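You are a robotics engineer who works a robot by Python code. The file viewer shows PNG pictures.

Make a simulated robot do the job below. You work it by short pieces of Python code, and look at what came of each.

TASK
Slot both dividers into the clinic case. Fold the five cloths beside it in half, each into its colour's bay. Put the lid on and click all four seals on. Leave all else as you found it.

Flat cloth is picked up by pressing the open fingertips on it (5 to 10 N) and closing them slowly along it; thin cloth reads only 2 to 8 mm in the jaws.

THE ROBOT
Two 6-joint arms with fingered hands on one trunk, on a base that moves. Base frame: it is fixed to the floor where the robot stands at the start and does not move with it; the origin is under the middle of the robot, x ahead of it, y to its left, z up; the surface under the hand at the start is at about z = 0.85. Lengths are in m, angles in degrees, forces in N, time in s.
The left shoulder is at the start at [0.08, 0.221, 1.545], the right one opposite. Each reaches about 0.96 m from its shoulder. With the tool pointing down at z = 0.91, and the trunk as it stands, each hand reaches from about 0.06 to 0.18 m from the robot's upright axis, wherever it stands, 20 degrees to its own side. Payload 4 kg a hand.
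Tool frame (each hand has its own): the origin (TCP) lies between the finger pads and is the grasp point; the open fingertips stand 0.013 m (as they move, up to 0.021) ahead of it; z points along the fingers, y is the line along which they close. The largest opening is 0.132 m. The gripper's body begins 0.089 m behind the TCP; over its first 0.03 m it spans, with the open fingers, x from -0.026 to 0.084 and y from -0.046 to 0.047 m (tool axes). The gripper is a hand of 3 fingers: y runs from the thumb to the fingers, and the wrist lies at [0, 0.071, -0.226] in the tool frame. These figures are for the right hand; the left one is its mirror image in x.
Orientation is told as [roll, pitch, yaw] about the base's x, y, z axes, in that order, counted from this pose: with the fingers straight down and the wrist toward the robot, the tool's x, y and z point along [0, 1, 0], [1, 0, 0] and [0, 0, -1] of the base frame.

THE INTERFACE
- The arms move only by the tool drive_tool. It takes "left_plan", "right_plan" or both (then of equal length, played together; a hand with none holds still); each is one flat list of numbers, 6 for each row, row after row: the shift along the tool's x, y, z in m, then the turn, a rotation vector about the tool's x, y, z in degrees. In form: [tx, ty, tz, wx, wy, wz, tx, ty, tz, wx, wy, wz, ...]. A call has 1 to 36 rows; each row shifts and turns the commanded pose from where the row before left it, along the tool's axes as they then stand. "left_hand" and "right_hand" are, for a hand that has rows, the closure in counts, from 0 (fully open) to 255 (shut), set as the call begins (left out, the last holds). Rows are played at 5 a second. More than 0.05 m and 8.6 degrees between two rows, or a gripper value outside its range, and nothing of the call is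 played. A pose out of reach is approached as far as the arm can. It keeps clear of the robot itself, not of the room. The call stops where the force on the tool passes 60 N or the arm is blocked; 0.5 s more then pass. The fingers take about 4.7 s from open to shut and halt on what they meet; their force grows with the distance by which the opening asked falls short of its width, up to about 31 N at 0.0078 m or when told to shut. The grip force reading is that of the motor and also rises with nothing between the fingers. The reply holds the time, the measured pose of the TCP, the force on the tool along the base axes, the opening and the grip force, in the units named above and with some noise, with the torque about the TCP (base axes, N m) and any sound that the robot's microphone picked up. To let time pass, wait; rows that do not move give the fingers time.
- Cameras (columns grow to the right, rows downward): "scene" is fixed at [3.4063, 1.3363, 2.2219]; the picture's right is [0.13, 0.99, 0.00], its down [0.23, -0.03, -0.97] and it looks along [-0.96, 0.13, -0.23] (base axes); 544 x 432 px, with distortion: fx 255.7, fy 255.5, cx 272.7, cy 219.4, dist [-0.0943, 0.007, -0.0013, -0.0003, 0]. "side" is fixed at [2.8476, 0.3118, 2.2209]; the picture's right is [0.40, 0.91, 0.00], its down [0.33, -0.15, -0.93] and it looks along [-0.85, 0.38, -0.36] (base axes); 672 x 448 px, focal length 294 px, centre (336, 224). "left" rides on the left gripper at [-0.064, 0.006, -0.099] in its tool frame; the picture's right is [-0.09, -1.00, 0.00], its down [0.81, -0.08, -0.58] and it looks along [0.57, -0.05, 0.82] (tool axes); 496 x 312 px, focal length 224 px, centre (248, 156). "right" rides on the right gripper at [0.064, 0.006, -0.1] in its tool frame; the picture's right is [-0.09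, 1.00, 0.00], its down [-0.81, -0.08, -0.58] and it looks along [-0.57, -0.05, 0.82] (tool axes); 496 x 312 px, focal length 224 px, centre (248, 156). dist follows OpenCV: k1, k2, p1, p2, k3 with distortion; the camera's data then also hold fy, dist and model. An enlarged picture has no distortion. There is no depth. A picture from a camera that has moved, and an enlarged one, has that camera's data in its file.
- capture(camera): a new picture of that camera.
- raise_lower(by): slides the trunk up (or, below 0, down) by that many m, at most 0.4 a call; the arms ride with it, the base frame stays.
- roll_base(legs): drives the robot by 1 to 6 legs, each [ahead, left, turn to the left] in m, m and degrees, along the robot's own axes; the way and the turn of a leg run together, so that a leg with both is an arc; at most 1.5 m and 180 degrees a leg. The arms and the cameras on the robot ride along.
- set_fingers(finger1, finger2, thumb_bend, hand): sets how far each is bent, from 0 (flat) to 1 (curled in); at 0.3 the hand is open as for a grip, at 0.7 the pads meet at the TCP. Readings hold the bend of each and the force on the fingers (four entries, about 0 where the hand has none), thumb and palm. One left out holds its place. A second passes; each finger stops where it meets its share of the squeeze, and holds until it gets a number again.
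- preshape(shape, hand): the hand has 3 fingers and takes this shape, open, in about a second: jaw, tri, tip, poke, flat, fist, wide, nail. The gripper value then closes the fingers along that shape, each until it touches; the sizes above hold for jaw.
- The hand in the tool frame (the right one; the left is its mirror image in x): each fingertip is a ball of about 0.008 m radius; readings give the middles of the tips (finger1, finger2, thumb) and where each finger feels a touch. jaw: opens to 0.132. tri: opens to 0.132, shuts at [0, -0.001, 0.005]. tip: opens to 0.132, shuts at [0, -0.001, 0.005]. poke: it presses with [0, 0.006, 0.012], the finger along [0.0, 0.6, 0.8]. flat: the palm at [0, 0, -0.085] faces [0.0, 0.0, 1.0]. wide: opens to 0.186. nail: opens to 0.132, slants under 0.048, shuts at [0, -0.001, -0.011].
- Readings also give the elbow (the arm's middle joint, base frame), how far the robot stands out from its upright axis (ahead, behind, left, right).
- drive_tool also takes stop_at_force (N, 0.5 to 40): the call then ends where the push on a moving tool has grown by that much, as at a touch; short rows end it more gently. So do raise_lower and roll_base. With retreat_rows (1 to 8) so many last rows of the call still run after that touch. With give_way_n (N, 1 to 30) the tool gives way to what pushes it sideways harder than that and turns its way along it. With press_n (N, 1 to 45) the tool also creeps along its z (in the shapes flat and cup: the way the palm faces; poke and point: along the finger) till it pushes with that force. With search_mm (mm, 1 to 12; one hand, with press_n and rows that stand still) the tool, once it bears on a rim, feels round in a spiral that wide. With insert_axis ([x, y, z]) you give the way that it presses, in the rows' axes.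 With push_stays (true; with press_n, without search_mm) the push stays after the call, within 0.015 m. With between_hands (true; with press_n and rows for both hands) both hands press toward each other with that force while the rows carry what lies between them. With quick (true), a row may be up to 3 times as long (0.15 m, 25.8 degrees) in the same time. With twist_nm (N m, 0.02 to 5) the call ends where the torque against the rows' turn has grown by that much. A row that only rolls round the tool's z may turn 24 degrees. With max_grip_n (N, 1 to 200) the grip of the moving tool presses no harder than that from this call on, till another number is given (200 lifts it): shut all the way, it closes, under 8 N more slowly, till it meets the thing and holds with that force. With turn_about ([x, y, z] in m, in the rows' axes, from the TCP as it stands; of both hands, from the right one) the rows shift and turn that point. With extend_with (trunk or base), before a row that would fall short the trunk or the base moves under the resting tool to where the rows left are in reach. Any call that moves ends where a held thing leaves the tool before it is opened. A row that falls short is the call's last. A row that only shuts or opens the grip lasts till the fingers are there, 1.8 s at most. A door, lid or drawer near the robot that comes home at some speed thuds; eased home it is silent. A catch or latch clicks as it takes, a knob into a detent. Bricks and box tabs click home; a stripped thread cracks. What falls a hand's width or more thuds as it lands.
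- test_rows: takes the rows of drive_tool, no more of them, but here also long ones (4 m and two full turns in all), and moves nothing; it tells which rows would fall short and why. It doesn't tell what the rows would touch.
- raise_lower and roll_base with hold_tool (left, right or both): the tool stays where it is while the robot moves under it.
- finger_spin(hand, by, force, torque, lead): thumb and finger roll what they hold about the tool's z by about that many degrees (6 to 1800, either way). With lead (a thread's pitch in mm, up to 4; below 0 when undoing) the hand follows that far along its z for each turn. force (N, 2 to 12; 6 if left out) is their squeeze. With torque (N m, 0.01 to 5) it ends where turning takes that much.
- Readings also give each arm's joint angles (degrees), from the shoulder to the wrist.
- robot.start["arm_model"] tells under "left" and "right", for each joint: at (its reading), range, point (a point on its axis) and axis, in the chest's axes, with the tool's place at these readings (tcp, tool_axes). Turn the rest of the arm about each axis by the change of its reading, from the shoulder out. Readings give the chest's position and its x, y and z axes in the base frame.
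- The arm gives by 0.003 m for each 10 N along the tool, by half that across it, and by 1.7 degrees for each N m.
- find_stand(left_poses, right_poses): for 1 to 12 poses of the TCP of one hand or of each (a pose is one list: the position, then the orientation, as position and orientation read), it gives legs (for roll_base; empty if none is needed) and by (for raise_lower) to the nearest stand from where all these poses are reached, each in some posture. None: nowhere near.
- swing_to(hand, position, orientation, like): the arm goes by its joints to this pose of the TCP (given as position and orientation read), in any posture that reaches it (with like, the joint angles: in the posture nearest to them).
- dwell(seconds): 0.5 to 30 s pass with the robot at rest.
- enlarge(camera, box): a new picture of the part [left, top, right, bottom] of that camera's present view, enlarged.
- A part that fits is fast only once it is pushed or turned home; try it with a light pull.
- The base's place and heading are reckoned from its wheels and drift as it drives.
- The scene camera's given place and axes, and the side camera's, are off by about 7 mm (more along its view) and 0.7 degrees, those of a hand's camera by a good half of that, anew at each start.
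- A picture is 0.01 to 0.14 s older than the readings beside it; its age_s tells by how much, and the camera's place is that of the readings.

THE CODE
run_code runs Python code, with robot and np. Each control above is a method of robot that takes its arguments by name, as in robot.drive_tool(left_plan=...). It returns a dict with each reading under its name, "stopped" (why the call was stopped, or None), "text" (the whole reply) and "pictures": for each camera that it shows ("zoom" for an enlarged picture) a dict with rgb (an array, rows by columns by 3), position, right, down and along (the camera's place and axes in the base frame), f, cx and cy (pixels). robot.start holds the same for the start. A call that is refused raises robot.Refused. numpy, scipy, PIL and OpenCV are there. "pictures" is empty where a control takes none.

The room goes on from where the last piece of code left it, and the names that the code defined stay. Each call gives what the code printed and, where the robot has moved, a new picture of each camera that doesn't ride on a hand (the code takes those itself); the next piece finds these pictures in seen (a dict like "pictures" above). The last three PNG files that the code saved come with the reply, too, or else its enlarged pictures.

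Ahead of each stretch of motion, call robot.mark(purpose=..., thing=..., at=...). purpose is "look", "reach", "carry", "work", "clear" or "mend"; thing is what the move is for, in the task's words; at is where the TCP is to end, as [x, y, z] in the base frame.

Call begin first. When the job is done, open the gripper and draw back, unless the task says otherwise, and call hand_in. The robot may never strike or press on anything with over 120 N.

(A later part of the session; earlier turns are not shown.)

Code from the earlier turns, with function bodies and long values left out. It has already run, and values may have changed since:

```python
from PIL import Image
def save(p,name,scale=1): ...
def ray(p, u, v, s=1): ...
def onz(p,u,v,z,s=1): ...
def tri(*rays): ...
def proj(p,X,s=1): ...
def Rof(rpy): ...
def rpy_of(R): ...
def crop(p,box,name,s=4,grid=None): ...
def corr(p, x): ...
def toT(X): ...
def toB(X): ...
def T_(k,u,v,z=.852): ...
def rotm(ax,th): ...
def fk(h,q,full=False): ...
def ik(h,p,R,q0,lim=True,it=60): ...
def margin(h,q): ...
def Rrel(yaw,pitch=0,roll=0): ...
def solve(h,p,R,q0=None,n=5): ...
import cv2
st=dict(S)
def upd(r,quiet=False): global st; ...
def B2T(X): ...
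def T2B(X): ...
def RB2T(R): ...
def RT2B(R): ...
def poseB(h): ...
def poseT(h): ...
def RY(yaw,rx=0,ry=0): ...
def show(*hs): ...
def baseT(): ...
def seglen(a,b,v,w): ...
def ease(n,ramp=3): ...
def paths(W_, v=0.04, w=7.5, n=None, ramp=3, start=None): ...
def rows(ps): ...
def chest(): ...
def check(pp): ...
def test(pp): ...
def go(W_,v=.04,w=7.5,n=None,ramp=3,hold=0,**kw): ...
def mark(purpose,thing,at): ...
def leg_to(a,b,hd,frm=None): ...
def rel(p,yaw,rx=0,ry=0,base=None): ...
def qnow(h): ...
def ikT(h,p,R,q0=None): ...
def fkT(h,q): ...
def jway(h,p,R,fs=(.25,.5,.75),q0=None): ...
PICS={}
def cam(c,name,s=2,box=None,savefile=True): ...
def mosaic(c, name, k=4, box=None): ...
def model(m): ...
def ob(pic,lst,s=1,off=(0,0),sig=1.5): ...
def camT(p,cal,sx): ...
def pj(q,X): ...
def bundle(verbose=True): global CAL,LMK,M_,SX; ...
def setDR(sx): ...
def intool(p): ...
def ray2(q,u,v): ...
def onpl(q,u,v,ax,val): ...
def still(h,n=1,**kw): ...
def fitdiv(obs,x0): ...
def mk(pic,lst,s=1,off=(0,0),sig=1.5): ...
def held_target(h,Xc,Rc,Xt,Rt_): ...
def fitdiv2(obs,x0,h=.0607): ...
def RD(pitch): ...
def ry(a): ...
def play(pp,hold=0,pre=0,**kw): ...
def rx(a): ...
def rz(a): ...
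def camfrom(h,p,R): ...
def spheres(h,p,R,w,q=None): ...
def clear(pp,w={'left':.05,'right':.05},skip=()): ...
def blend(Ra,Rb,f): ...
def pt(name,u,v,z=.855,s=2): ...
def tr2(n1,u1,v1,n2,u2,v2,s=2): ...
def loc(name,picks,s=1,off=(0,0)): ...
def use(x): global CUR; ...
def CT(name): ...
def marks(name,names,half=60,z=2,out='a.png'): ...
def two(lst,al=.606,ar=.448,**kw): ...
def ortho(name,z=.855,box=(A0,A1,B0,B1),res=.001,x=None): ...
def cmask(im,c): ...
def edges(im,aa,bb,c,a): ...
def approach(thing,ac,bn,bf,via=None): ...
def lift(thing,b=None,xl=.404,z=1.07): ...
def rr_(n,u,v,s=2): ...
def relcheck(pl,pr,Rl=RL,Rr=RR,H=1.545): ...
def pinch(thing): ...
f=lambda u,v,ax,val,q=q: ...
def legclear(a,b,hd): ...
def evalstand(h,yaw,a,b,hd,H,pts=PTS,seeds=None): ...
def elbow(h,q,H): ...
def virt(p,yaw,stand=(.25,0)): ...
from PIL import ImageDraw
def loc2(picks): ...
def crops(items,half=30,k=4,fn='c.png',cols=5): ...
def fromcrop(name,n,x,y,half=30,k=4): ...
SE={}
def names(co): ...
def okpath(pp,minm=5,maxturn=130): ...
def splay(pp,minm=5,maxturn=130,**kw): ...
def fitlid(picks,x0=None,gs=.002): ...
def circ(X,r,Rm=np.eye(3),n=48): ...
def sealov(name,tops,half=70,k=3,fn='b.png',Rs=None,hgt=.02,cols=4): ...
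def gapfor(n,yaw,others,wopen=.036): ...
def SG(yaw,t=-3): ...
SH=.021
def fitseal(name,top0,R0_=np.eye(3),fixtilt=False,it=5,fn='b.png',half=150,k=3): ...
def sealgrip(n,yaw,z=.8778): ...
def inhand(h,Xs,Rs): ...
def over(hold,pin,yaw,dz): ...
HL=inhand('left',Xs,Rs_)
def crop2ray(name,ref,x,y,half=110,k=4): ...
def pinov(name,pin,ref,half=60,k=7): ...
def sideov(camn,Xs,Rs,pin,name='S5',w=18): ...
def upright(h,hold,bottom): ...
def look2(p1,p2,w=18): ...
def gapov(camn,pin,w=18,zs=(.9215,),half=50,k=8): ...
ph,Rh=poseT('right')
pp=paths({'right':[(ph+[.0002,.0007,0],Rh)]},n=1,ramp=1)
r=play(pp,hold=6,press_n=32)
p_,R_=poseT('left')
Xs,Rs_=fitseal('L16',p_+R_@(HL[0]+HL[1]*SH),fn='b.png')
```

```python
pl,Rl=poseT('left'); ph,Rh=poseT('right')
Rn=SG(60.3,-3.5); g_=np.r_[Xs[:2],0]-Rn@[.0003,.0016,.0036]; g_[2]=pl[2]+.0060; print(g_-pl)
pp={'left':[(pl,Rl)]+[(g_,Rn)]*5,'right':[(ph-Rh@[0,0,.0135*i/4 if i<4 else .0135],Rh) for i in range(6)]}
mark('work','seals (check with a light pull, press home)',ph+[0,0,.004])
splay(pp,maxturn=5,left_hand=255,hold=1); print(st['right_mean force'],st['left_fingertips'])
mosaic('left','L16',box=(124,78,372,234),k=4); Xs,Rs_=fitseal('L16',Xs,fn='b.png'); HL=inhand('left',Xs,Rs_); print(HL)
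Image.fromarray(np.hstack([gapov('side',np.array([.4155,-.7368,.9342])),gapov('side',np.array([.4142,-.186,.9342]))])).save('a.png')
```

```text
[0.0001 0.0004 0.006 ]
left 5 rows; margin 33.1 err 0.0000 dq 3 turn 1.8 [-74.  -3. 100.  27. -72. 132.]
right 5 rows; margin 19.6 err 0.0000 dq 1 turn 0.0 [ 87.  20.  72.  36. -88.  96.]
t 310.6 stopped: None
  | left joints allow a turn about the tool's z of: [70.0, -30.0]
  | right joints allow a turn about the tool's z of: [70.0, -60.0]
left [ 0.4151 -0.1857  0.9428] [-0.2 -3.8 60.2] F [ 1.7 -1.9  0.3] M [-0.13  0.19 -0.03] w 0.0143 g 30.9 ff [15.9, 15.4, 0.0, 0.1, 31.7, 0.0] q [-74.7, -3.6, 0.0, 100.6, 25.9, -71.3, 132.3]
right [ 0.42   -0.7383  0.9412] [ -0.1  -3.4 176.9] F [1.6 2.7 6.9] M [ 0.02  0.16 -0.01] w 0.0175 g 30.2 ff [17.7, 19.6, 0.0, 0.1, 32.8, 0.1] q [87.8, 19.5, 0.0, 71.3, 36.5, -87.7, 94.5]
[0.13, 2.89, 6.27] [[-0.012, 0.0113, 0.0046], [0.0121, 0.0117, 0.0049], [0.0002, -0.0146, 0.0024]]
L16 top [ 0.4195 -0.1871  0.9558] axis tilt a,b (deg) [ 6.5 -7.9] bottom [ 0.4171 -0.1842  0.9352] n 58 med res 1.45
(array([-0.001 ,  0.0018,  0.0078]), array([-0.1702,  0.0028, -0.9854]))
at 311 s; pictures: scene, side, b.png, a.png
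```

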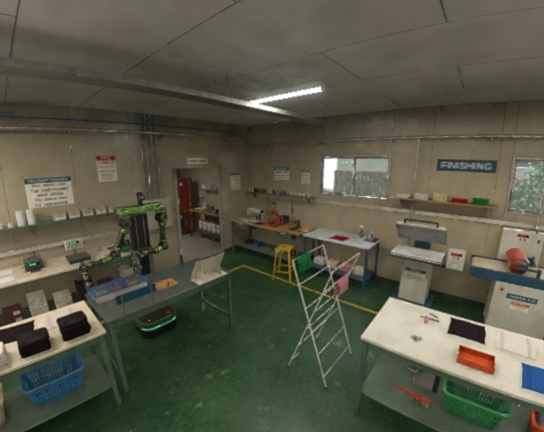

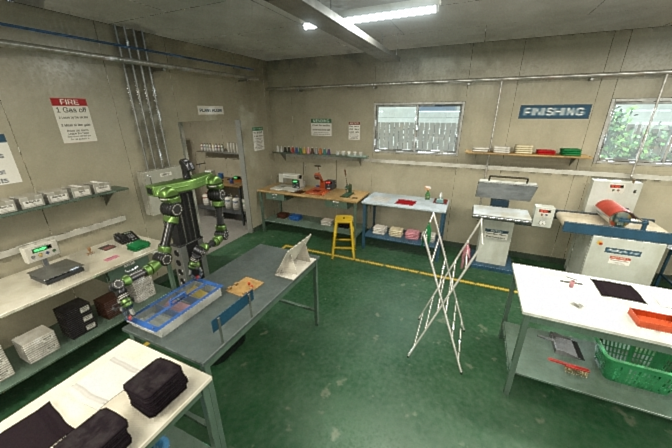

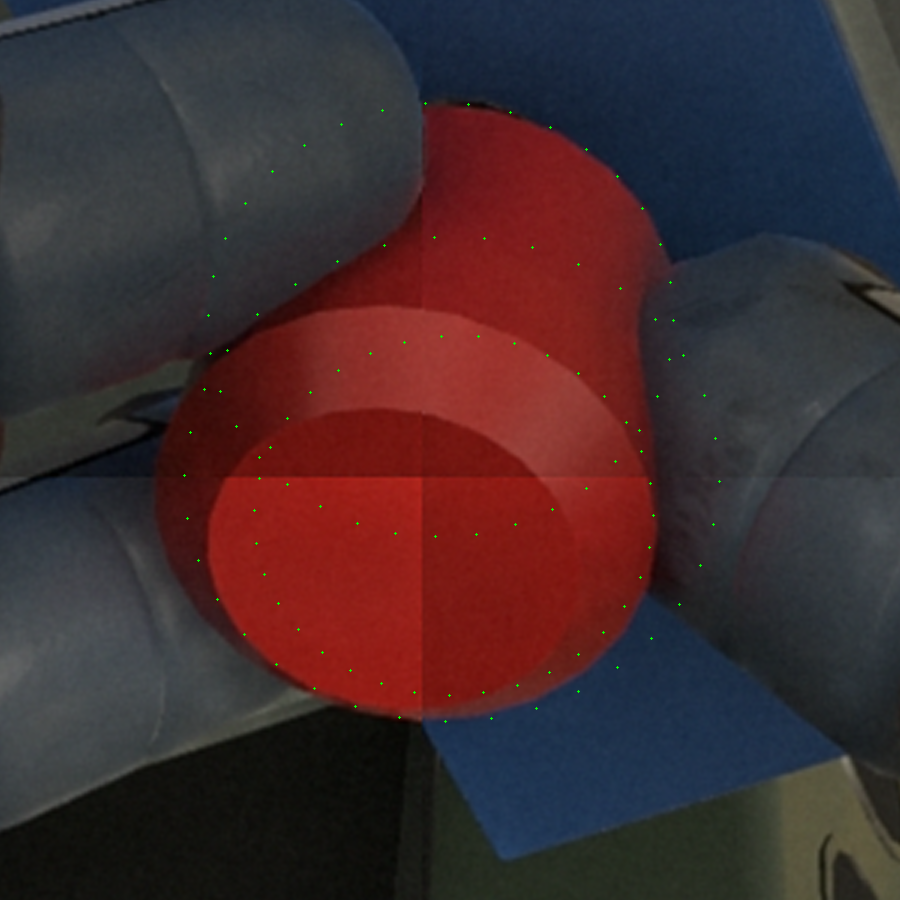

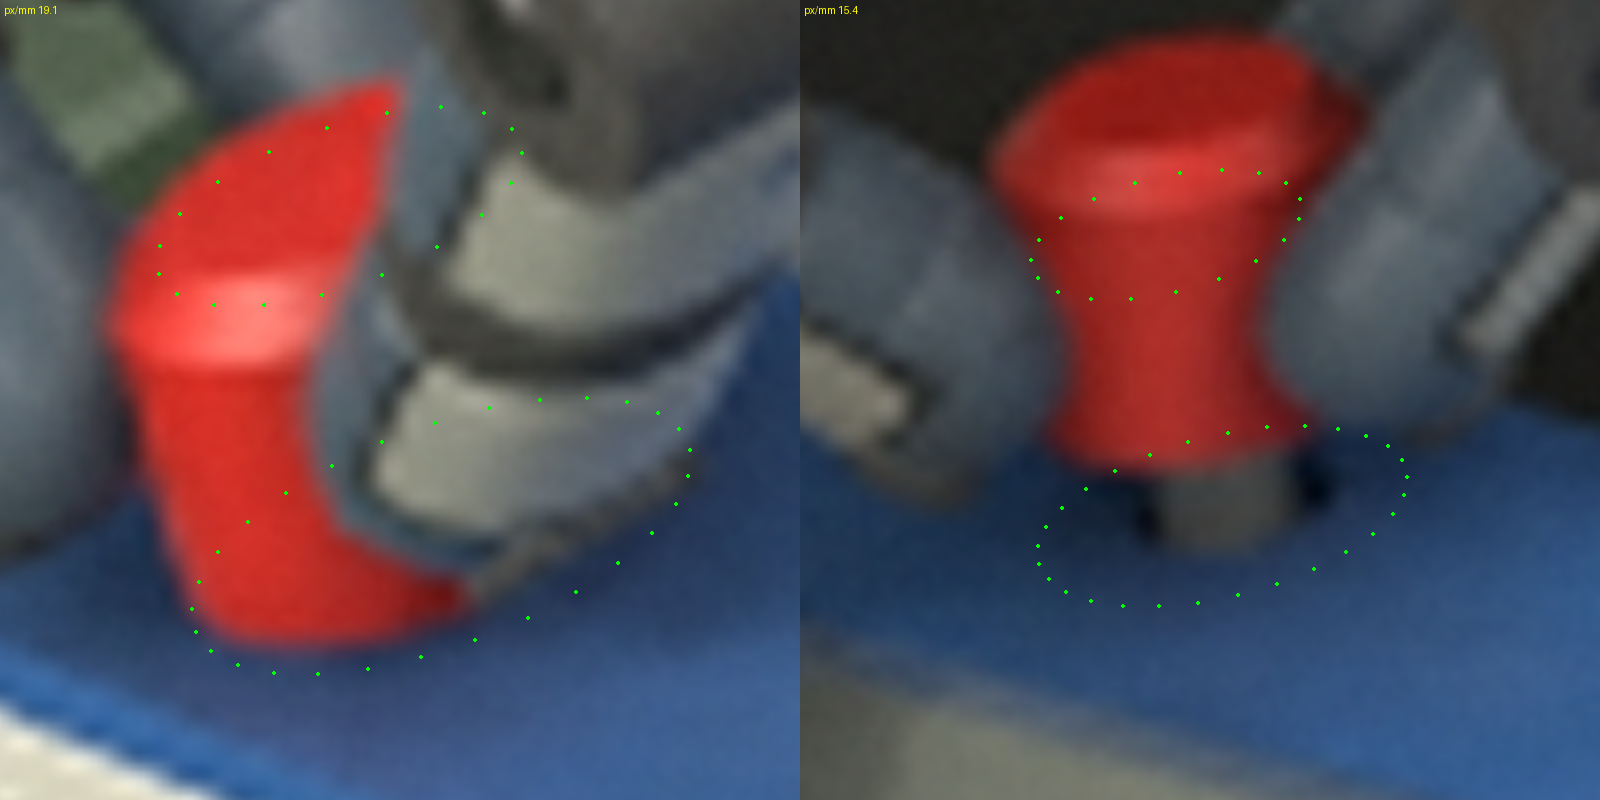

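```python
pl,Rl=poseT('left'); ph,Rh=poseT('right')
pp={'left':[(pl,Rl)]*5,'right':[(ph-Rh@[0,0,.0065*min(i,2)/2],Rh) for i in range(5)]}
splay(pp,maxturn=5,left_hand=205); print(st['right_mean force'],st['right_fingertips'])
mosaic('left','L16',box=(124,78,372,234),k=4); Xs,Rs_=fitseal('L16',np.array([.4157,-.1849,.9463]),fn='b.png'); HL=inhand('left',Xs,Rs_); print(HL)
Image.fromarray(np.hstack([gapov('side',np.array([.4155,-.7368,.9342])),gapov('side',np.array([.4142,-.186,.9342]))])).save('a.png')
```

```text
left 4 rows; margin 33.1 err 0.0000 dq 1 turn 0.0 [-74.  -3. 100.  26. -72. 132.]
right 4 rows; margin 19.7 err 0.0000 dq 1 turn 0.0 [ 87.  19.  72.  36. -88.  96.]
t 312.6 stopped: None
  | left joints allow a turn about the tool's z of: [70.0, -30.0]
  | right joints allow a turn about the tool's z of: [70.0, -60.0]
left [ 0.4151 -0.1852  0.9428] [-0.1 -3.9 60.2] F [1.1 0.5 0.4] M [-0.1   0.18 -0.02] w 0.026 g 0.1 ff [0.0, 0.1, 0.0, 0.0, 0.0, 0.1] q [-74.6, -3.9, 0.0, 101.0, 26.0, -71.5, 132.2]
right [ 0.4195 -0.738   0.9425] [ -0.2  -3.5 177. ] F [ 2.1 -1.1 -6.2] M [-0.03  0.17  0.01] w 0.016 g 31.3 ff [15.5, 16.3, 0.0, 0.0, 27.1, 0.1] q [87.9, 19.2, 0.0, 72.3, 36.5, -88.3, 94.8]
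[2.55, 0.48, -5.47] [[0.0119, 0.0115, 0.0043], [-0.0123, 0.0151, 0.004], [0.0, -0.0139, 0.0017]]
L16 top [ 0.4156 -0.1839  0.9463] axis tilt a,b (deg) [-0.1  0.3] bottom [ 0.4156 -0.184   0.9253] n 105 med res 0.22
(array([0.0002, 0.0001, 0.0175]), array([ 0.0025,  0.0714, -0.9974]))
at 313 s; pictures: scene, side, b.png, a.png
```

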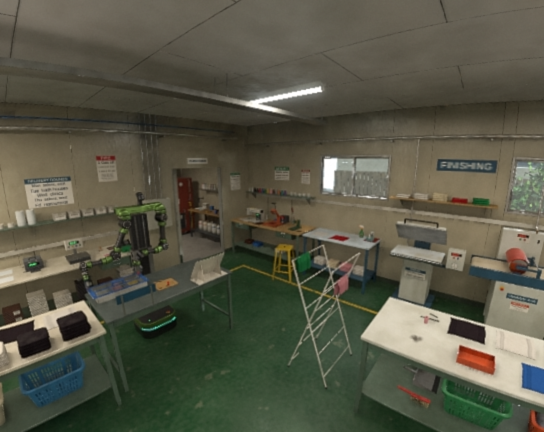

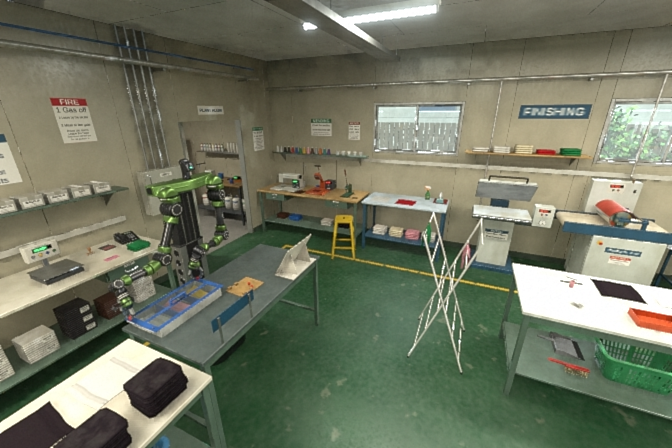

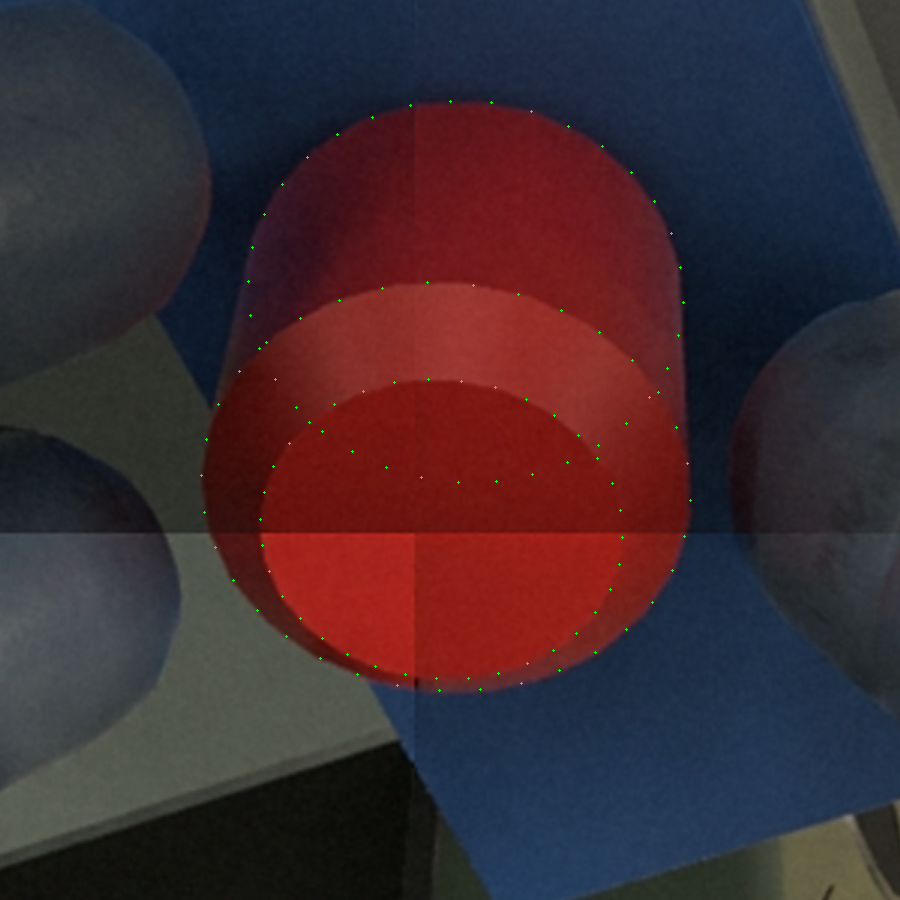

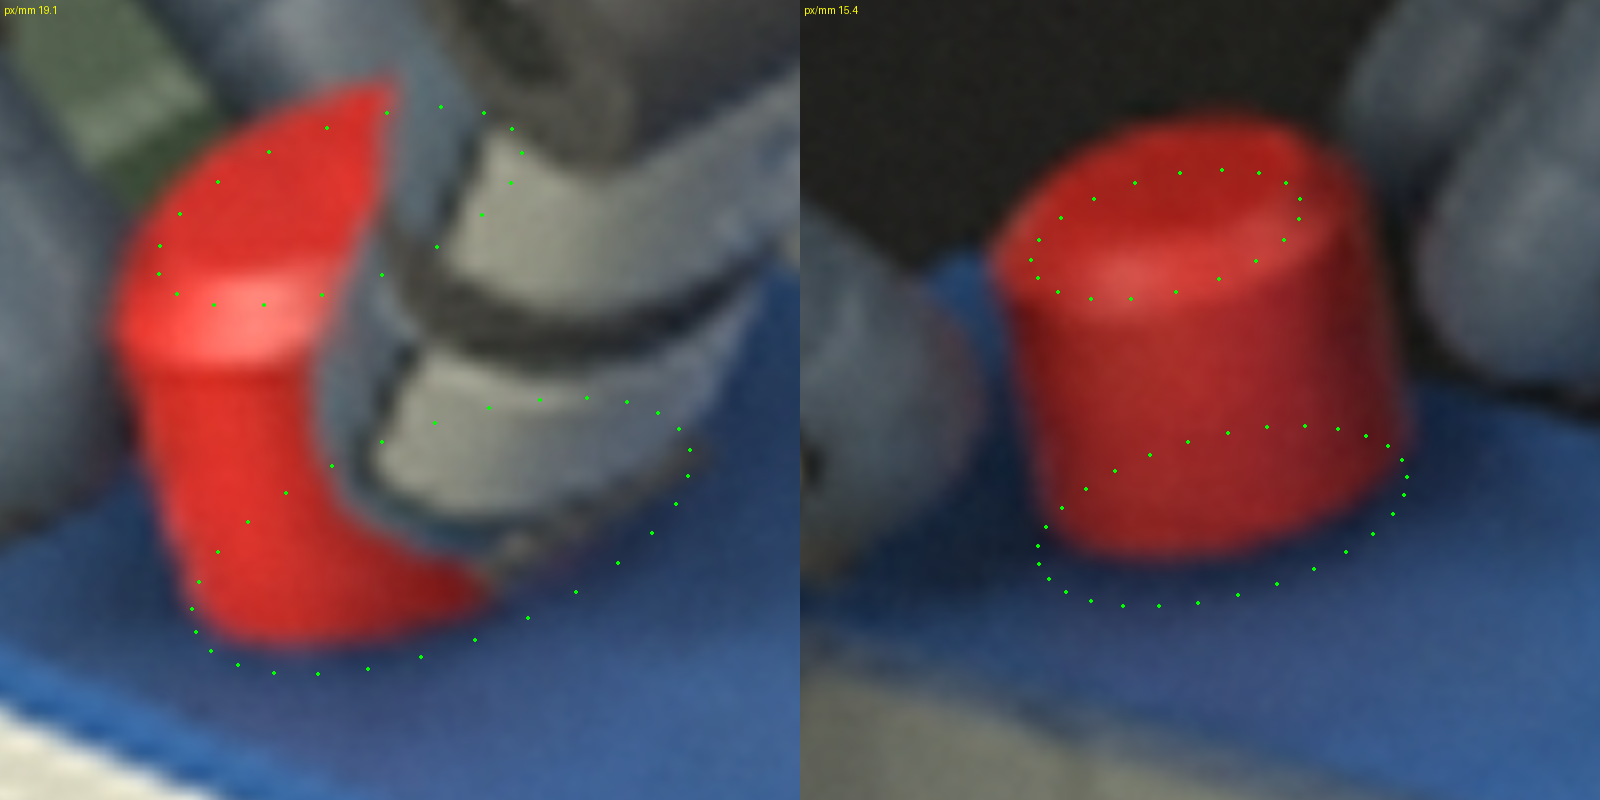

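```python
mark('work','seal (press home on the near left pin)',poseT('left')[0]-[0,0,.003])
still(['left','right'],3,left_hand=255,right_hand=182)
ZL0=poseT('left')[0].copy()
r=still('left',9,press_n=33,insert_axis=[float(x) for x in poseT('left')[1].T@[0,0,-1]]); print(st['left_fingertips'])
Image.fromarray(np.hstack([gapov('side',np.array([.4155,-.7368,.9342])),gapov('side',np.array([.4142,-.186,.9342]))])).save('a.png')
```

```text
t 315.1 stopped: None
  | left joints allow a turn about the tool's z of: [70.0, -30.0]
  | right joints allow a turn about the tool's z of: [70.0, -60.0]
left [ 0.4143 -0.1852  0.943 ] [-0.2 -3.8 60.2] F [ 0.4 -1.5  0.7] M [-0.1   0.27 -0.03] w 0.0145 g 30.9 ff [16.1, 14.0, 0.0, 0.0, 30.6, 0.0] q [-74.6, -3.8, 0.0, 100.9, 26.0, -71.4, 132.3]
right [ 0.4187 -0.7376  0.9425] [ -0.2  -3.4 176.9] F [ 0.8  0.2 -0.3] M [-0.04  0.13  0.  ] w 0.038 g 0.1 ff [0.0, 0.0, 0.0, 0.0, 0.1, 0.0] q [88.0, 19.2, 0.0, 72.1, 36.5, -88.2, 94.7]
t 317.1 stopped: None
  | left joints allow a turn about the tool's z of: [80.0, -30.0]
  | heard: snap
left [ 0.4135 -0.1872  0.9347] [-0.3 -3.7 60.1] F [-1.1  4.3 32.5] M [ 0.09  0.22 -0.04] w 0.0177 g 31.0 ff [19.1, 27.1, 0.1, 0.0, 34.9, 0.1] q [-74.8, -3.3, 0.0, 98.9, 26.2, -70.0, 131.6]
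[[-0.0114, 0.0142, 0.0041], [0.0123, 0.0121, 0.005], [-0.0002, -0.012, 0.0008]]
at 317 s; pictures: scene, side, a.png
```

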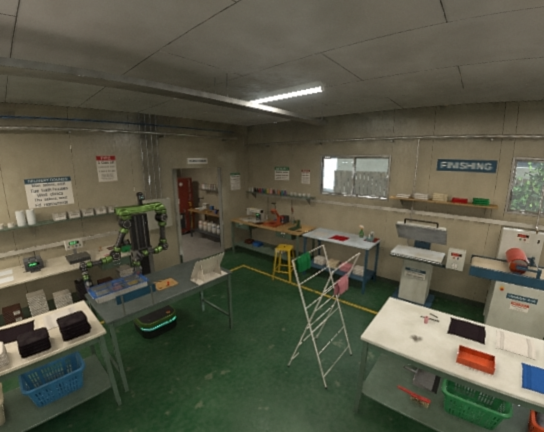

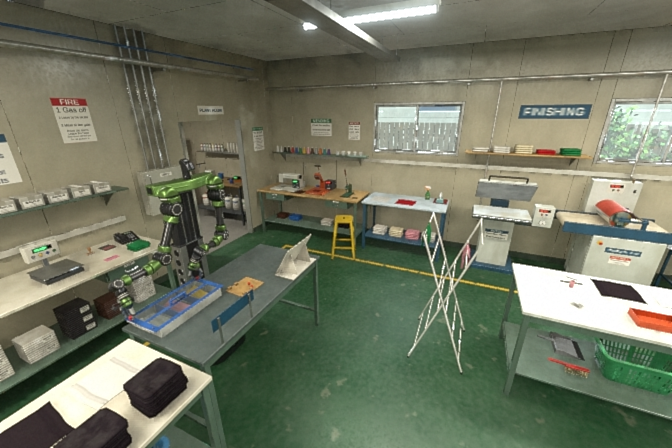

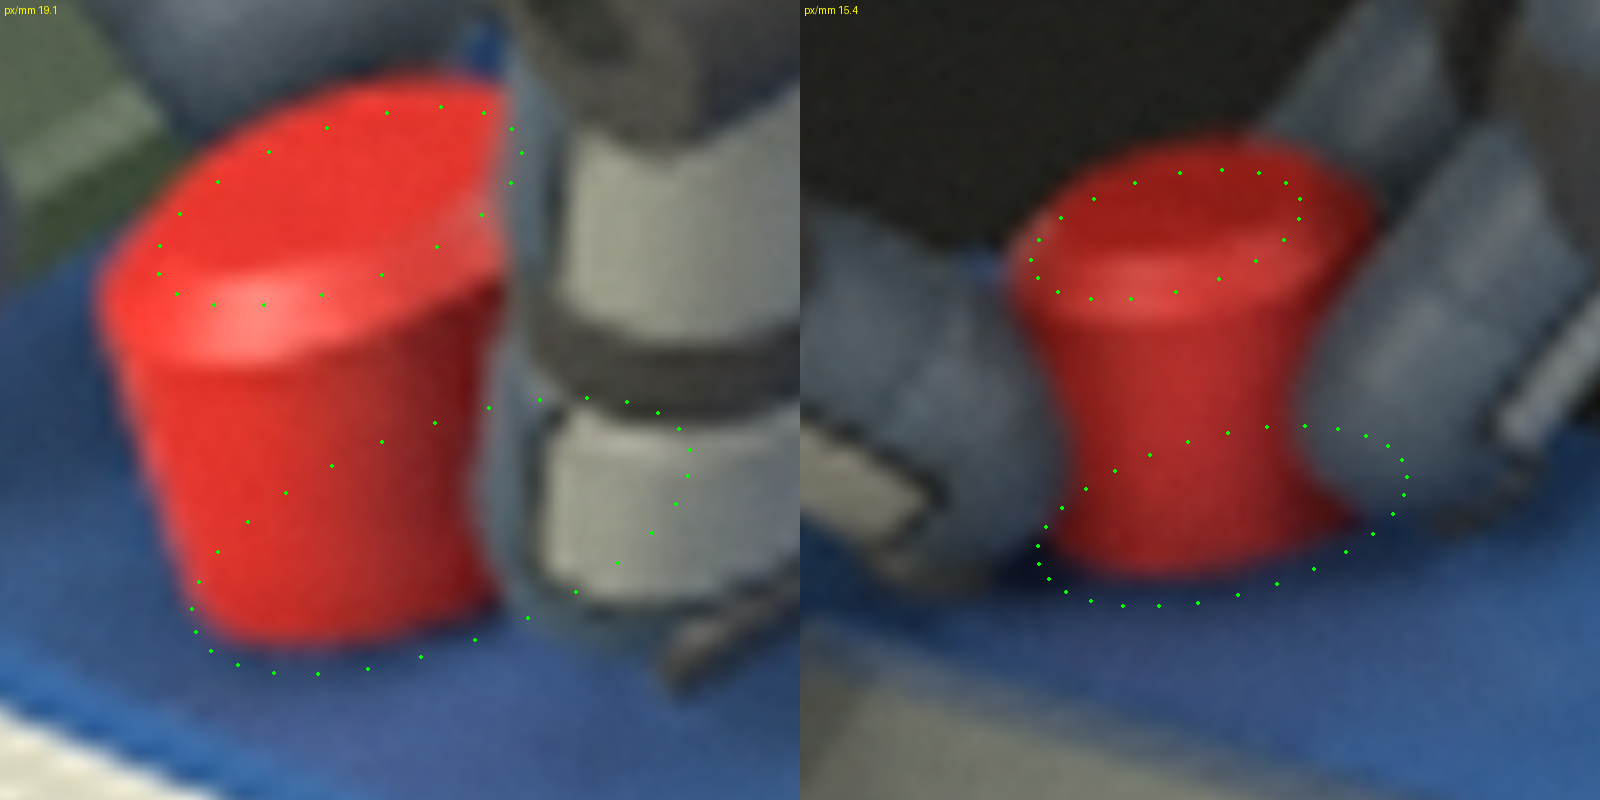

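```python
pl,Rl=poseT('left'); ph,Rh=poseT('right')
pp=paths({'left':[(pl+[0,0,.012],Rl)],'right':[(ph+[0,0,.05],Rh)]},n=4,ramp=1)
mark('work','seal (check with a light pull)',pl+[0,0,.003])
splay(pp,maxturn=5); F1=st['left_force'][2]-.7; kz=(32.5-.7-F1)/.012; dz=min(.012,(F1+5)/kz); print('stiffness N/mm',kz/1000,'more',dz)
if dz>.001:
    pl,Rl=poseT('left'); splay(paths({'left':[(pl+[0,0,dz],Rl)]},n=2,ramp=1),maxturn=5,hold=2); print(st['left_mean force'])
Image.fromarray(np.hstack([gapov('side',np.array([.4155,-.7368,.9342])),gapov('side',np.array([.4142,-.186,.9342]))])).save('a.png')
```

```text
left 4 rows; margin 32.9 err 0.0000 dq 1 turn 0.0 [-74.  -3. 101.  26. -72. 132.]
right 4 rows; margin 19.6 err 0.0002 dq 3 turn 0.0 [ 87.  19.  80.  36. -94. 100.]
t 318.4 stopped: None
  | left joints allow a turn about the tool's z of: [70.0, -30.0]
  | right joints allow a turn about the tool's z of: [70.0, -30.0]
left [ 0.4134 -0.1863  0.9361] [-0.2 -3.8 60.2] F [-1.8 -3.   5.7] M [-0.06  0.22  0.  ] w 0.0168 g 31.3 ff [17.0, 18.4, 0.0, 0.0, 31.3, 0.0] q [-74.7, -3.7, 0.0, 99.6, 26.2, -70.3, 131.8]
right [ 0.4188 -0.738   0.995 ] [ -0.2  -3.3 177. ] F [ 0.6  0.  -0.7] M [-0.02  0.08  0.  ] w 0.038 g 0.0 ff [0.1, 0.0, 0.0, 0.0, 0.0, 0.0] q [87.9, 19.1, 0.0, 81.0, 36.7, -95.3, 100.0]
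stiffness N/mm 2.2333333333333334 more 0.004477611940298507
left 2 rows; margin 32.9 err 0.0000 dq 1 turn 0.0 [-74.  -4. 100.  27. -71. 132.]
t 319.2 stopped: None
  | left joints allow a turn about the tool's z of: [70.0, -30.0]
left [ 0.4135 -0.1859  0.9369] [-0.1 -3.9 60.2] F [-0.7 -5.9  0.6] M [-0.06  0.22  0.  ] w 0.0155 g 31.2 ff [17.0, 17.5, 0.0, 0.0, 31.6, 0.0] q [-74.8, -3.8, 0.0, 100.0, 26.1, -70.5, 132.0]
[2.98, -4.72, 0.71]
at 319 s; pictures: scene, side, a.png
```

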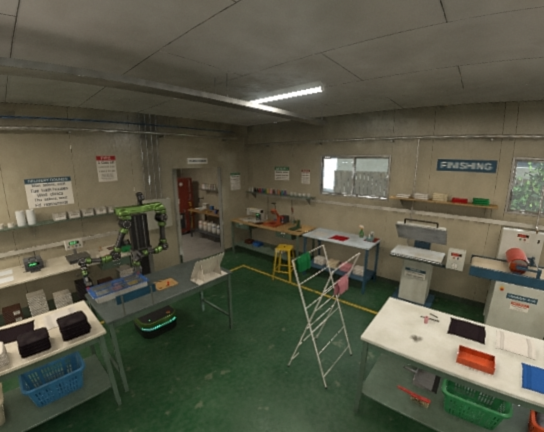

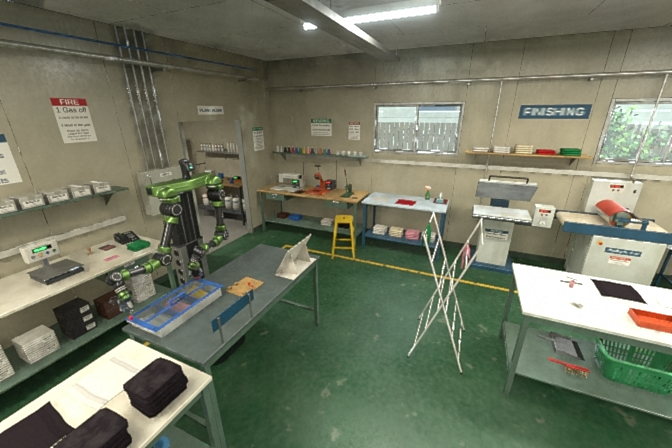

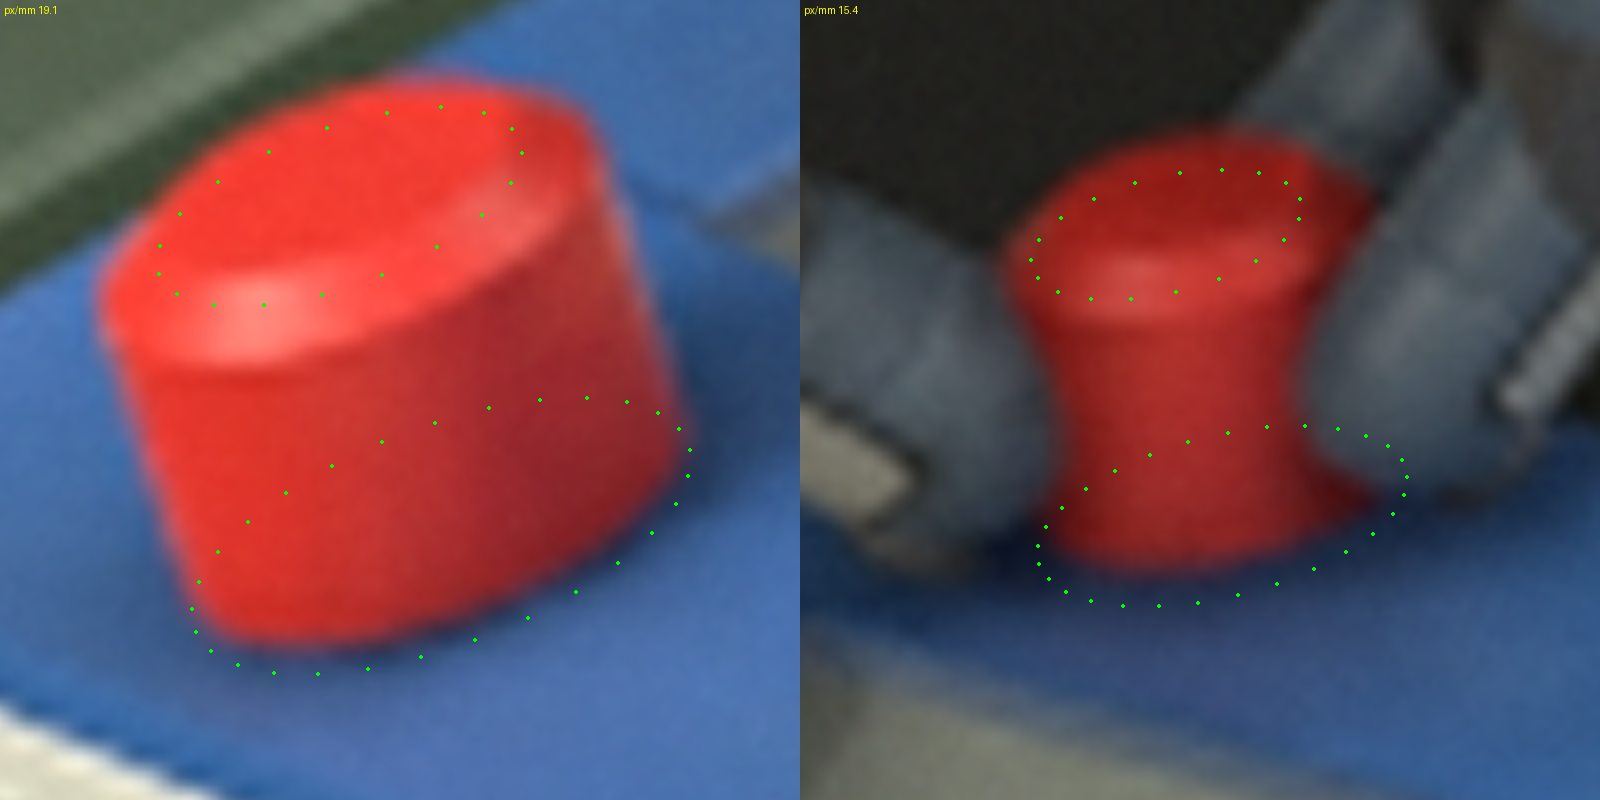

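```python
pl,Rl=poseT('left'); splay(paths({'left':[(pl+[0,-.001,.0035],Rl)]},n=1,ramp=1),maxturn=5,hold=2); print(st['left_mean force'])
im1=gapov('side',np.array([.4142,-.186,.9342]))
if st['left_force'][2]<-2.5:
    mark('clear','seal (near left)',poseT('left')[0]+[0,0,.04]); still('left',2,left_hand=184)
Image.fromarray(np.hstack([im1,gapov('side',np.array([.4142,-.186,.9342]))])).save('a.png')
gl,Rgl=sealgrip('s4',45,.8792); pl,Rl=poseT('left')
pp=paths({'left':[(pl+[0,0,.035],Rl),(pl+[.06,.04,.06],SG(60)),(gl+[-.05,-.015,.085],SG(50)),(gl+[0,0,.035],Rgl),(gl,Rgl)]},v=.035,w=6.5); okpath(pp,minm=0); clear(pp,{'left':.037,'right':.038},skip=('table',))
```

```text
left 1 rows; margin 32.9 err 0.0000 dq 1 turn 0.0 [-74.  -3. 100.  26. -71. 132.]
t 319.9 stopped: None
  | left joints allow a turn about the tool's z of: [70.0, -30.0]
left [ 0.4153 -0.1851  0.9375] [-0.1 -4.  60.2] F [ 2.4 -3.9 -4. ] M [-0.05  0.14 -0.01] w 0.015 g 30.8 ff [17.9, 17.3, 0.0, 0.1, 29.3, 0.1] q [-74.7, -3.8, 0.0, 100.1, 26.0, -70.8, 132.0]
[4.57, -1.65, -3.38]
t 322.7 stopped: None
  | left joints allow a turn about the tool's z of: [70.0, -30.0]
left [ 0.4147 -0.1851  0.9387] [-0.2 -3.6 60.2] F [2.2 1.7 5.3] M [-0.15  0.3  -0.03] w 0.0367 g 0.1 ff [0.1, 0.0, 0.1, 0.0, 4.6, 0.0] q [-74.6, -3.8, 0.0, 100.2, 26.2, -70.7, 131.8]
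left 19 rows; margin 10.1 err 0.0003 dq 15 turn 15.2 [-20.  47.  12.  34. -79.  52.]
{('left', 'case'): (-0.001, 1), ('left', 'rack'): (-0.009, 19)}
at 323 s; pictures: scene, side, a.png
```

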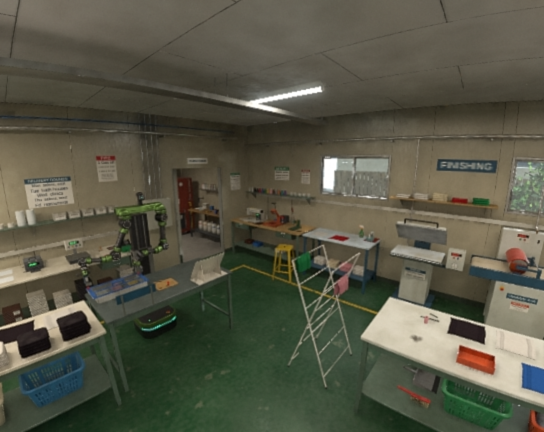

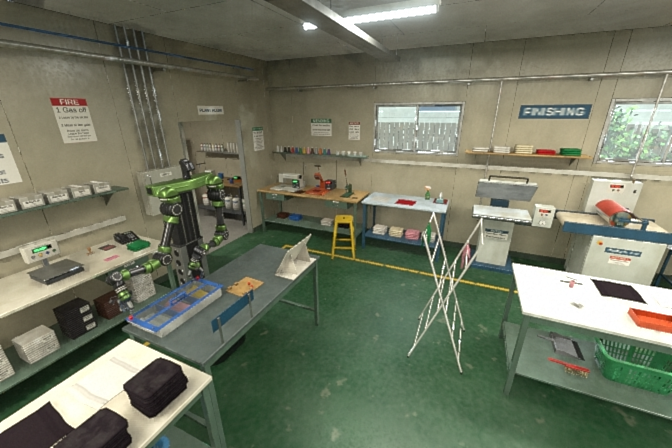

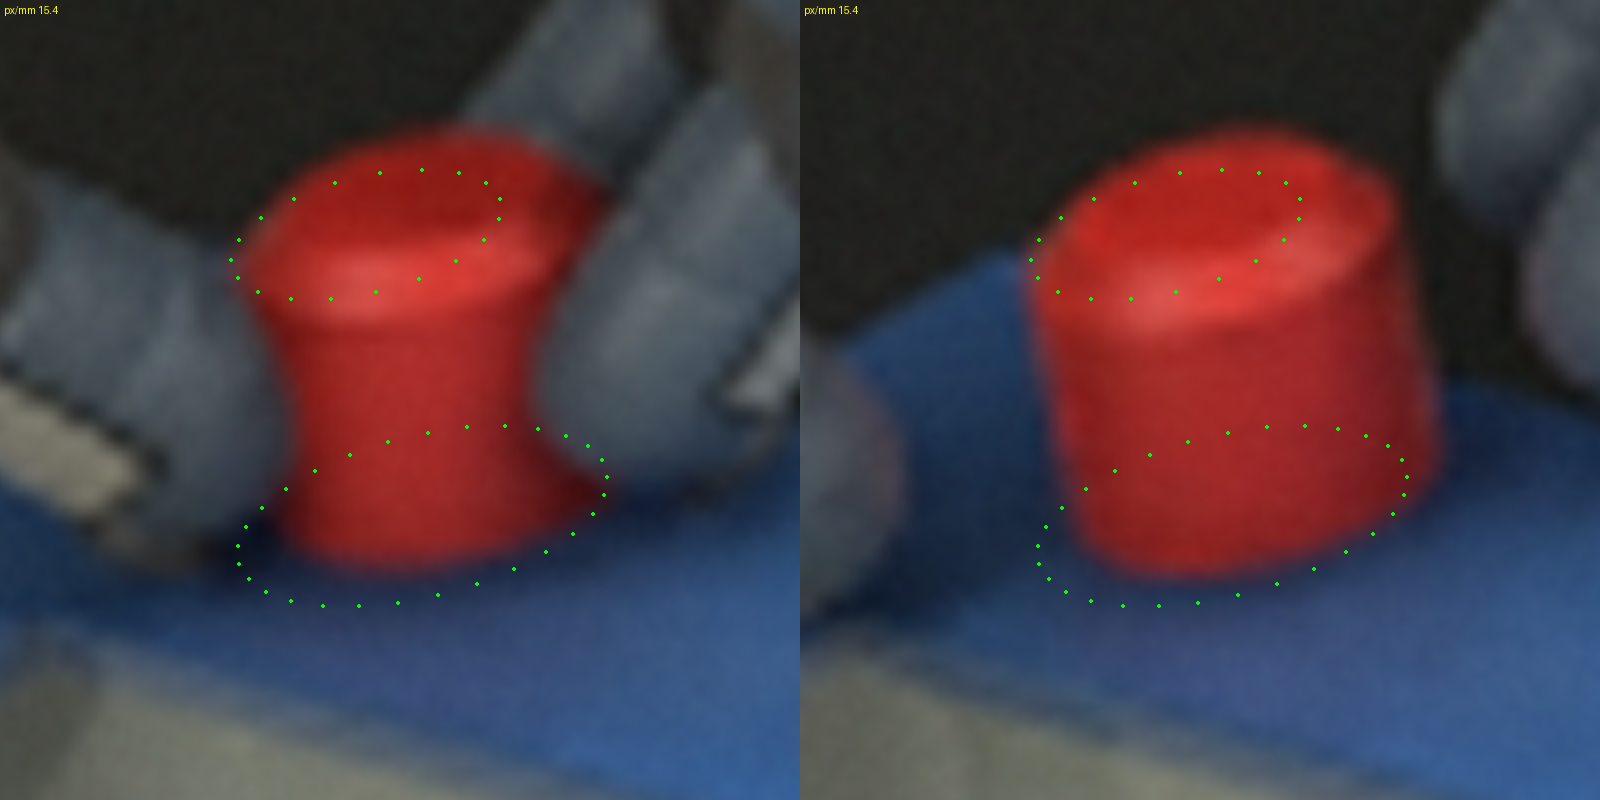

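```python
bs=baseT()
def evalR(h,poses,H,q=None):
    Rz_=rz(-bs[2]); q=qnow(h) if q is None else q; out=[]
    for p,R in poses:
        q,e=solve(h,Rz_@(np.array(p)-[bs[0],bs[1],0])-[0,0,H],Rz_@R,q); out.append((int(margin(h,q)),int(q[2]),round(float(e),3)))
    return out
for H in(1.545,1.515,1.495):
    print(H,'left',evalR('left',[(gl+[0,0,.06],Rgl),(gl,Rgl),([.78,-.08,.98],SG(65)),([.635,-.185,.975],SG(78,-5)),([.635,-.185,.94],SG(78,-5)),([.6,.2,1.0],SG(90))],H))
    print(H,'right',evalR('right',[([.66,-.56,1.01],SG(-165)),([.72,-.25,1.0],SG(-135)),([.787,0,.96],SG(-115)),([.787,0,.88],SG(-115)),([.72,-.25,1.0],SG(-135)),([.637,-.736,.975],SG(-178)),([.637,-.736,.94],SG(-178))],H))
```

```text
1.545 left [(17, 47, 0.0), (10, 12, 0.001), (-51, -49, 0.0), (-65, -63, 0.0), (-59, -57, 0.0), (-100, -98, 0.0)]
1.545 right [(24, 97, 0.0), (30, 111, 0.0), (37, 84, 0.0), (44, 69, 0.0), (30, 111, 0.0), (38, 61, 0.0), (42, 53, 0.0)]
1.515 left [(12, 55, 0.0), (23, 37, 0.0), (17, 78, 0.0), (32, 91, 0.0), (37, 86, 0.0), (2, 127, 0.0)]
1.515 right [(20, 101, 0.0), (26, 115, 0.0), (35, 89, 0.0), (41, 75, 0.0), (26, 115, 0.0), (33, 66, 0.0), (38, 60, 0.0)]
1.495 left [(9, 59, 0.0), (19, 44, 0.0), (15, 81, 0.0), (29, 94, 0.0), (34, 89, 0.0), (0, 129, 0.0)]
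1.495 right [(18, 103, 0.0), (23, 118, 0.0), (33, 92, 0.0), (39, 79, 0.0), (23, 118, 0.0), (31, 69, 0.0), (35, 63, 0.0)]
at 323 s; pictures: none, as the robot has not moved
```

```python
pl,Rl=poseT('left'); ph,Rh=poseT('right'); wr=np.array([.66,-.58,1.04])
pp=paths({'left':[(pl+[0,0,.035],Rl),(pl+[.06,.04,.06],SG(60)),(gl+[-.05,-.015,.095],SG(50)),(gl+[0,0,.06],Rgl)],
          'right':[(ph+[.005,0,.005],Rh),(ph+[.04,.015,.025],Rh),(wr+[-.03,-.03,0],SG(-170)),(wr,SG(-167))]},v=.035,w=6.5); clear(pp,{'left':.037,'right':.038},skip=('table',))
mark('reach','seal (third)',gl)
r=splay(pp,maxturn=30)
if r['stopped'] is None:
    upd(robot.raise_lower(by=-.03)); show()
mosaic('left','L14',box=(124,39,372,195)); save(PICS['L14'],'a.png',1); X4,_=fitseal('L14',SE['s4']+[0,0,.002],fixtilt=True,half=110,k=3)
```

```text
{('left', 'case'): (-0.002, 1), ('left', 'rack'): (0.044, 18), ('right', 'case'): (0.046, 1)}
left 18 rows; margin 11.4 err 0.0001 dq 10 turn 15.2 [-20.  34.  48.  34. -98.  65.]
right 18 rows; margin 18.4 err 0.0002 dq 3 turn 16.1 [ 54.  11.  99.  34. -93. 120.]
t 327.1 stopped: None
  | left joints allow a turn about the tool's z of: [240.0, -100.0]
  | right joints allow a turn about the tool's z of: [50.0, -30.0]
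left [ 0.8402 -0.0296  0.9426] [ 0.3 -3.  44.9] F [ 1.1 -0.   0.3] M [-0.04  0.18  0.  ] w 0.038 g 0.2 ff [0.0, 0.0, 0.1, 0.0, 0.0, 0.0] q [-20.1, 32.1, 0.0, 51.7, 33.6, -99.5, 66.4]
right [ 0.6604 -0.5799  1.0403] [   0.   -3. -167.] F [ 0.2 -0.7 -0.2] M [0.09 0.03 0.01] w 0.038 g 0.0 ff [0.0, 0.0, 0.0, 0.0, 0.0, 0.0] q [54.4, 10.8, 0.0, 100.1, 34.0, -94.0, 119.9]
t 328.1 stopped: None
left [ 0.8406 -0.0296  0.9132] [ 0.2 -3.  45. ] F [ 1.4 -0.1  0.6] M [0.   0.21 0.  ] w 0.038 g 0.1 ff [0.0, 0.0, 0.0, 0.0, 0.0, 0.0] q [-20.1, 32.1, 0.0, 51.9, 33.6, -99.5, 66.4]
right [ 0.6606 -0.5796  1.0111] [   0.   -3. -167.] F [0.5 0.3 0. ] M [-0.06  0.11  0.  ] w 0.038 g 0.1 ff [0.0, 0.0, 0.1, 0.0, 0.0, 0.1] q [54.4, 10.8, 0.0, 100.3, 34.0, -94.1, 120.0]
L14 top [ 0.8412 -0.0276  0.8797] axis tilt a,b (deg) [ 0. -0.] bottom [ 0.8412 -0.0276  0.8587] n 110 med res 0.21
at 328 s; pictures: scene, side, a.png, b.png
```

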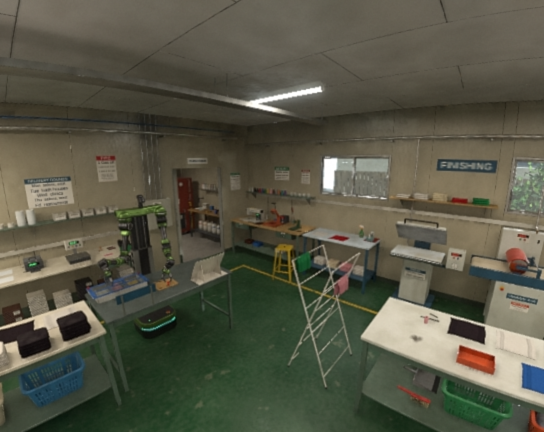

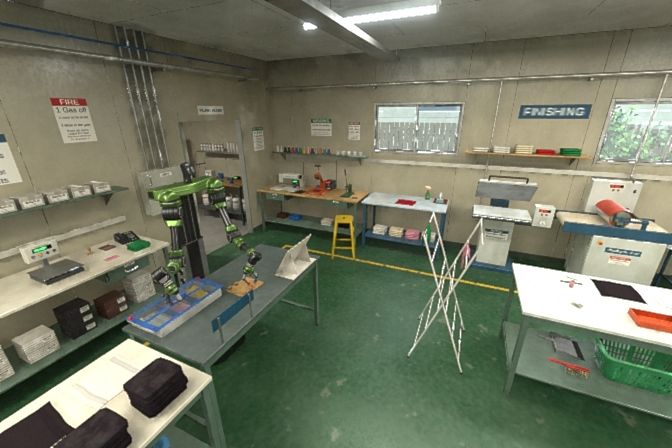

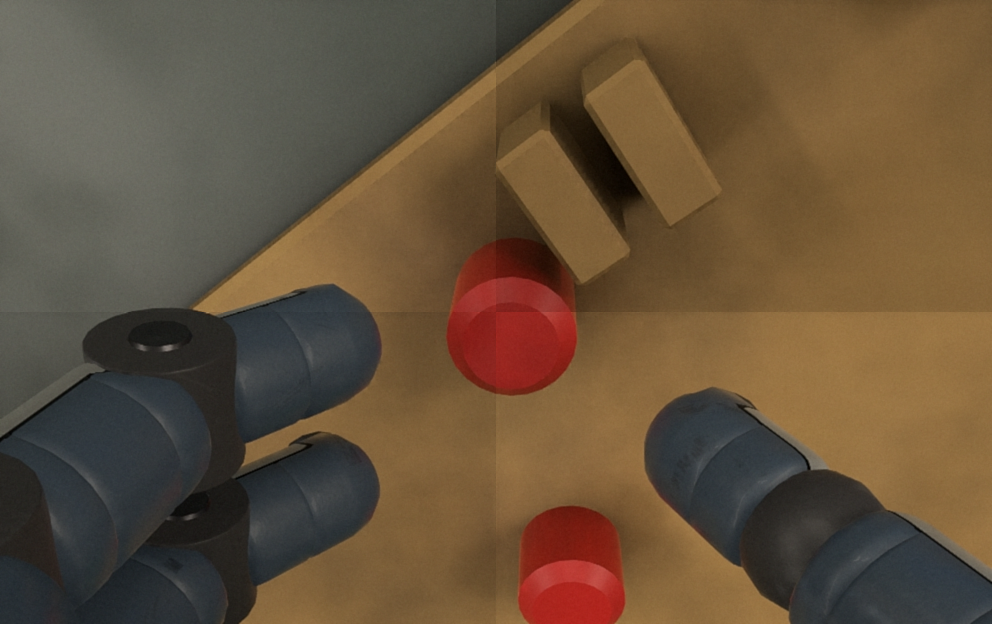

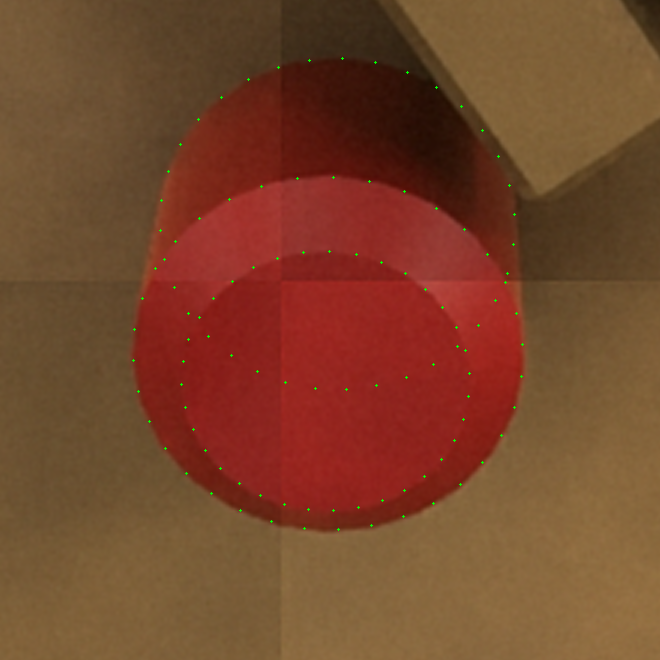

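```python
SE['s4']=X4; gl,Rgl=sealgrip('s4',45,.8785)
pp=paths({'left':[(gl+[0,0,.015],Rgl),(gl,Rgl)]},v=.012,ramp=2); r=splay(pp,maxturn=5,hold=1)
if abs(poseT('left')[0][2]-.8785)<.0016 and max(st['left_finger forces'])<1:
    still('left',4,left_hand=255); print(st['left_fingertips'])
mosaic('left','L15',box=(124,78,372,234)); Xs,Rs_=fitseal('L15',X4+[0,0,.0005]); HL=inhand('left',Xs,Rs_); print(HL)
```

```text
left 4 rows; margin 17.1 err 0.0002 dq 4 turn 0.2 [-20.  36.  39.  33. -92.  61.]
t 329.4 stopped: None
  | left joints allow a turn about the tool's z of: [30.0, -100.0]
left [ 0.8395 -0.0286  0.8777] [-0.  -3.  45.1] F [ 1.6 -0.   0.3] M [-0.02  0.26 -0.01] w 0.038 g 0.1 ff [0.0, 0.0, 0.0, 0.0, 0.0, 0.0] q [-19.9, 34.2, 0.0, 42.0, 33.3, -93.0, 61.9]
t 331.7 stopped: None
  | left joints allow a turn about the tool's z of: [30.0, -100.0]
left [ 0.8394 -0.0287  0.8776] [-0.1 -3.  45. ] F [ 1.4 -0.1  0.9] M [-0.02  0.23  0.  ] w 0.0155 g 21.8 ff [10.5, 8.9, 0.0, 0.0, 18.6, 0.0] q [-20.0, 34.2, 0.0, 42.0, 33.3, -93.0, 61.9]
[[-0.0128, 0.0125, 0.0053], [0.0122, 0.0103, 0.0044], [-0.0001, -0.0152, 0.003]]
L15 top [ 0.8417 -0.0273  0.8812] axis tilt a,b (deg) [3.8 2.9] bottom [ 0.8403 -0.0284  0.8602] n 87 med res 0.33
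(array([-0.0004, -0.0001,  0.0174]), array([-0.0122,  0.1349, -0.9908]))
at 332 s; pictures: scene, side, b.png
```

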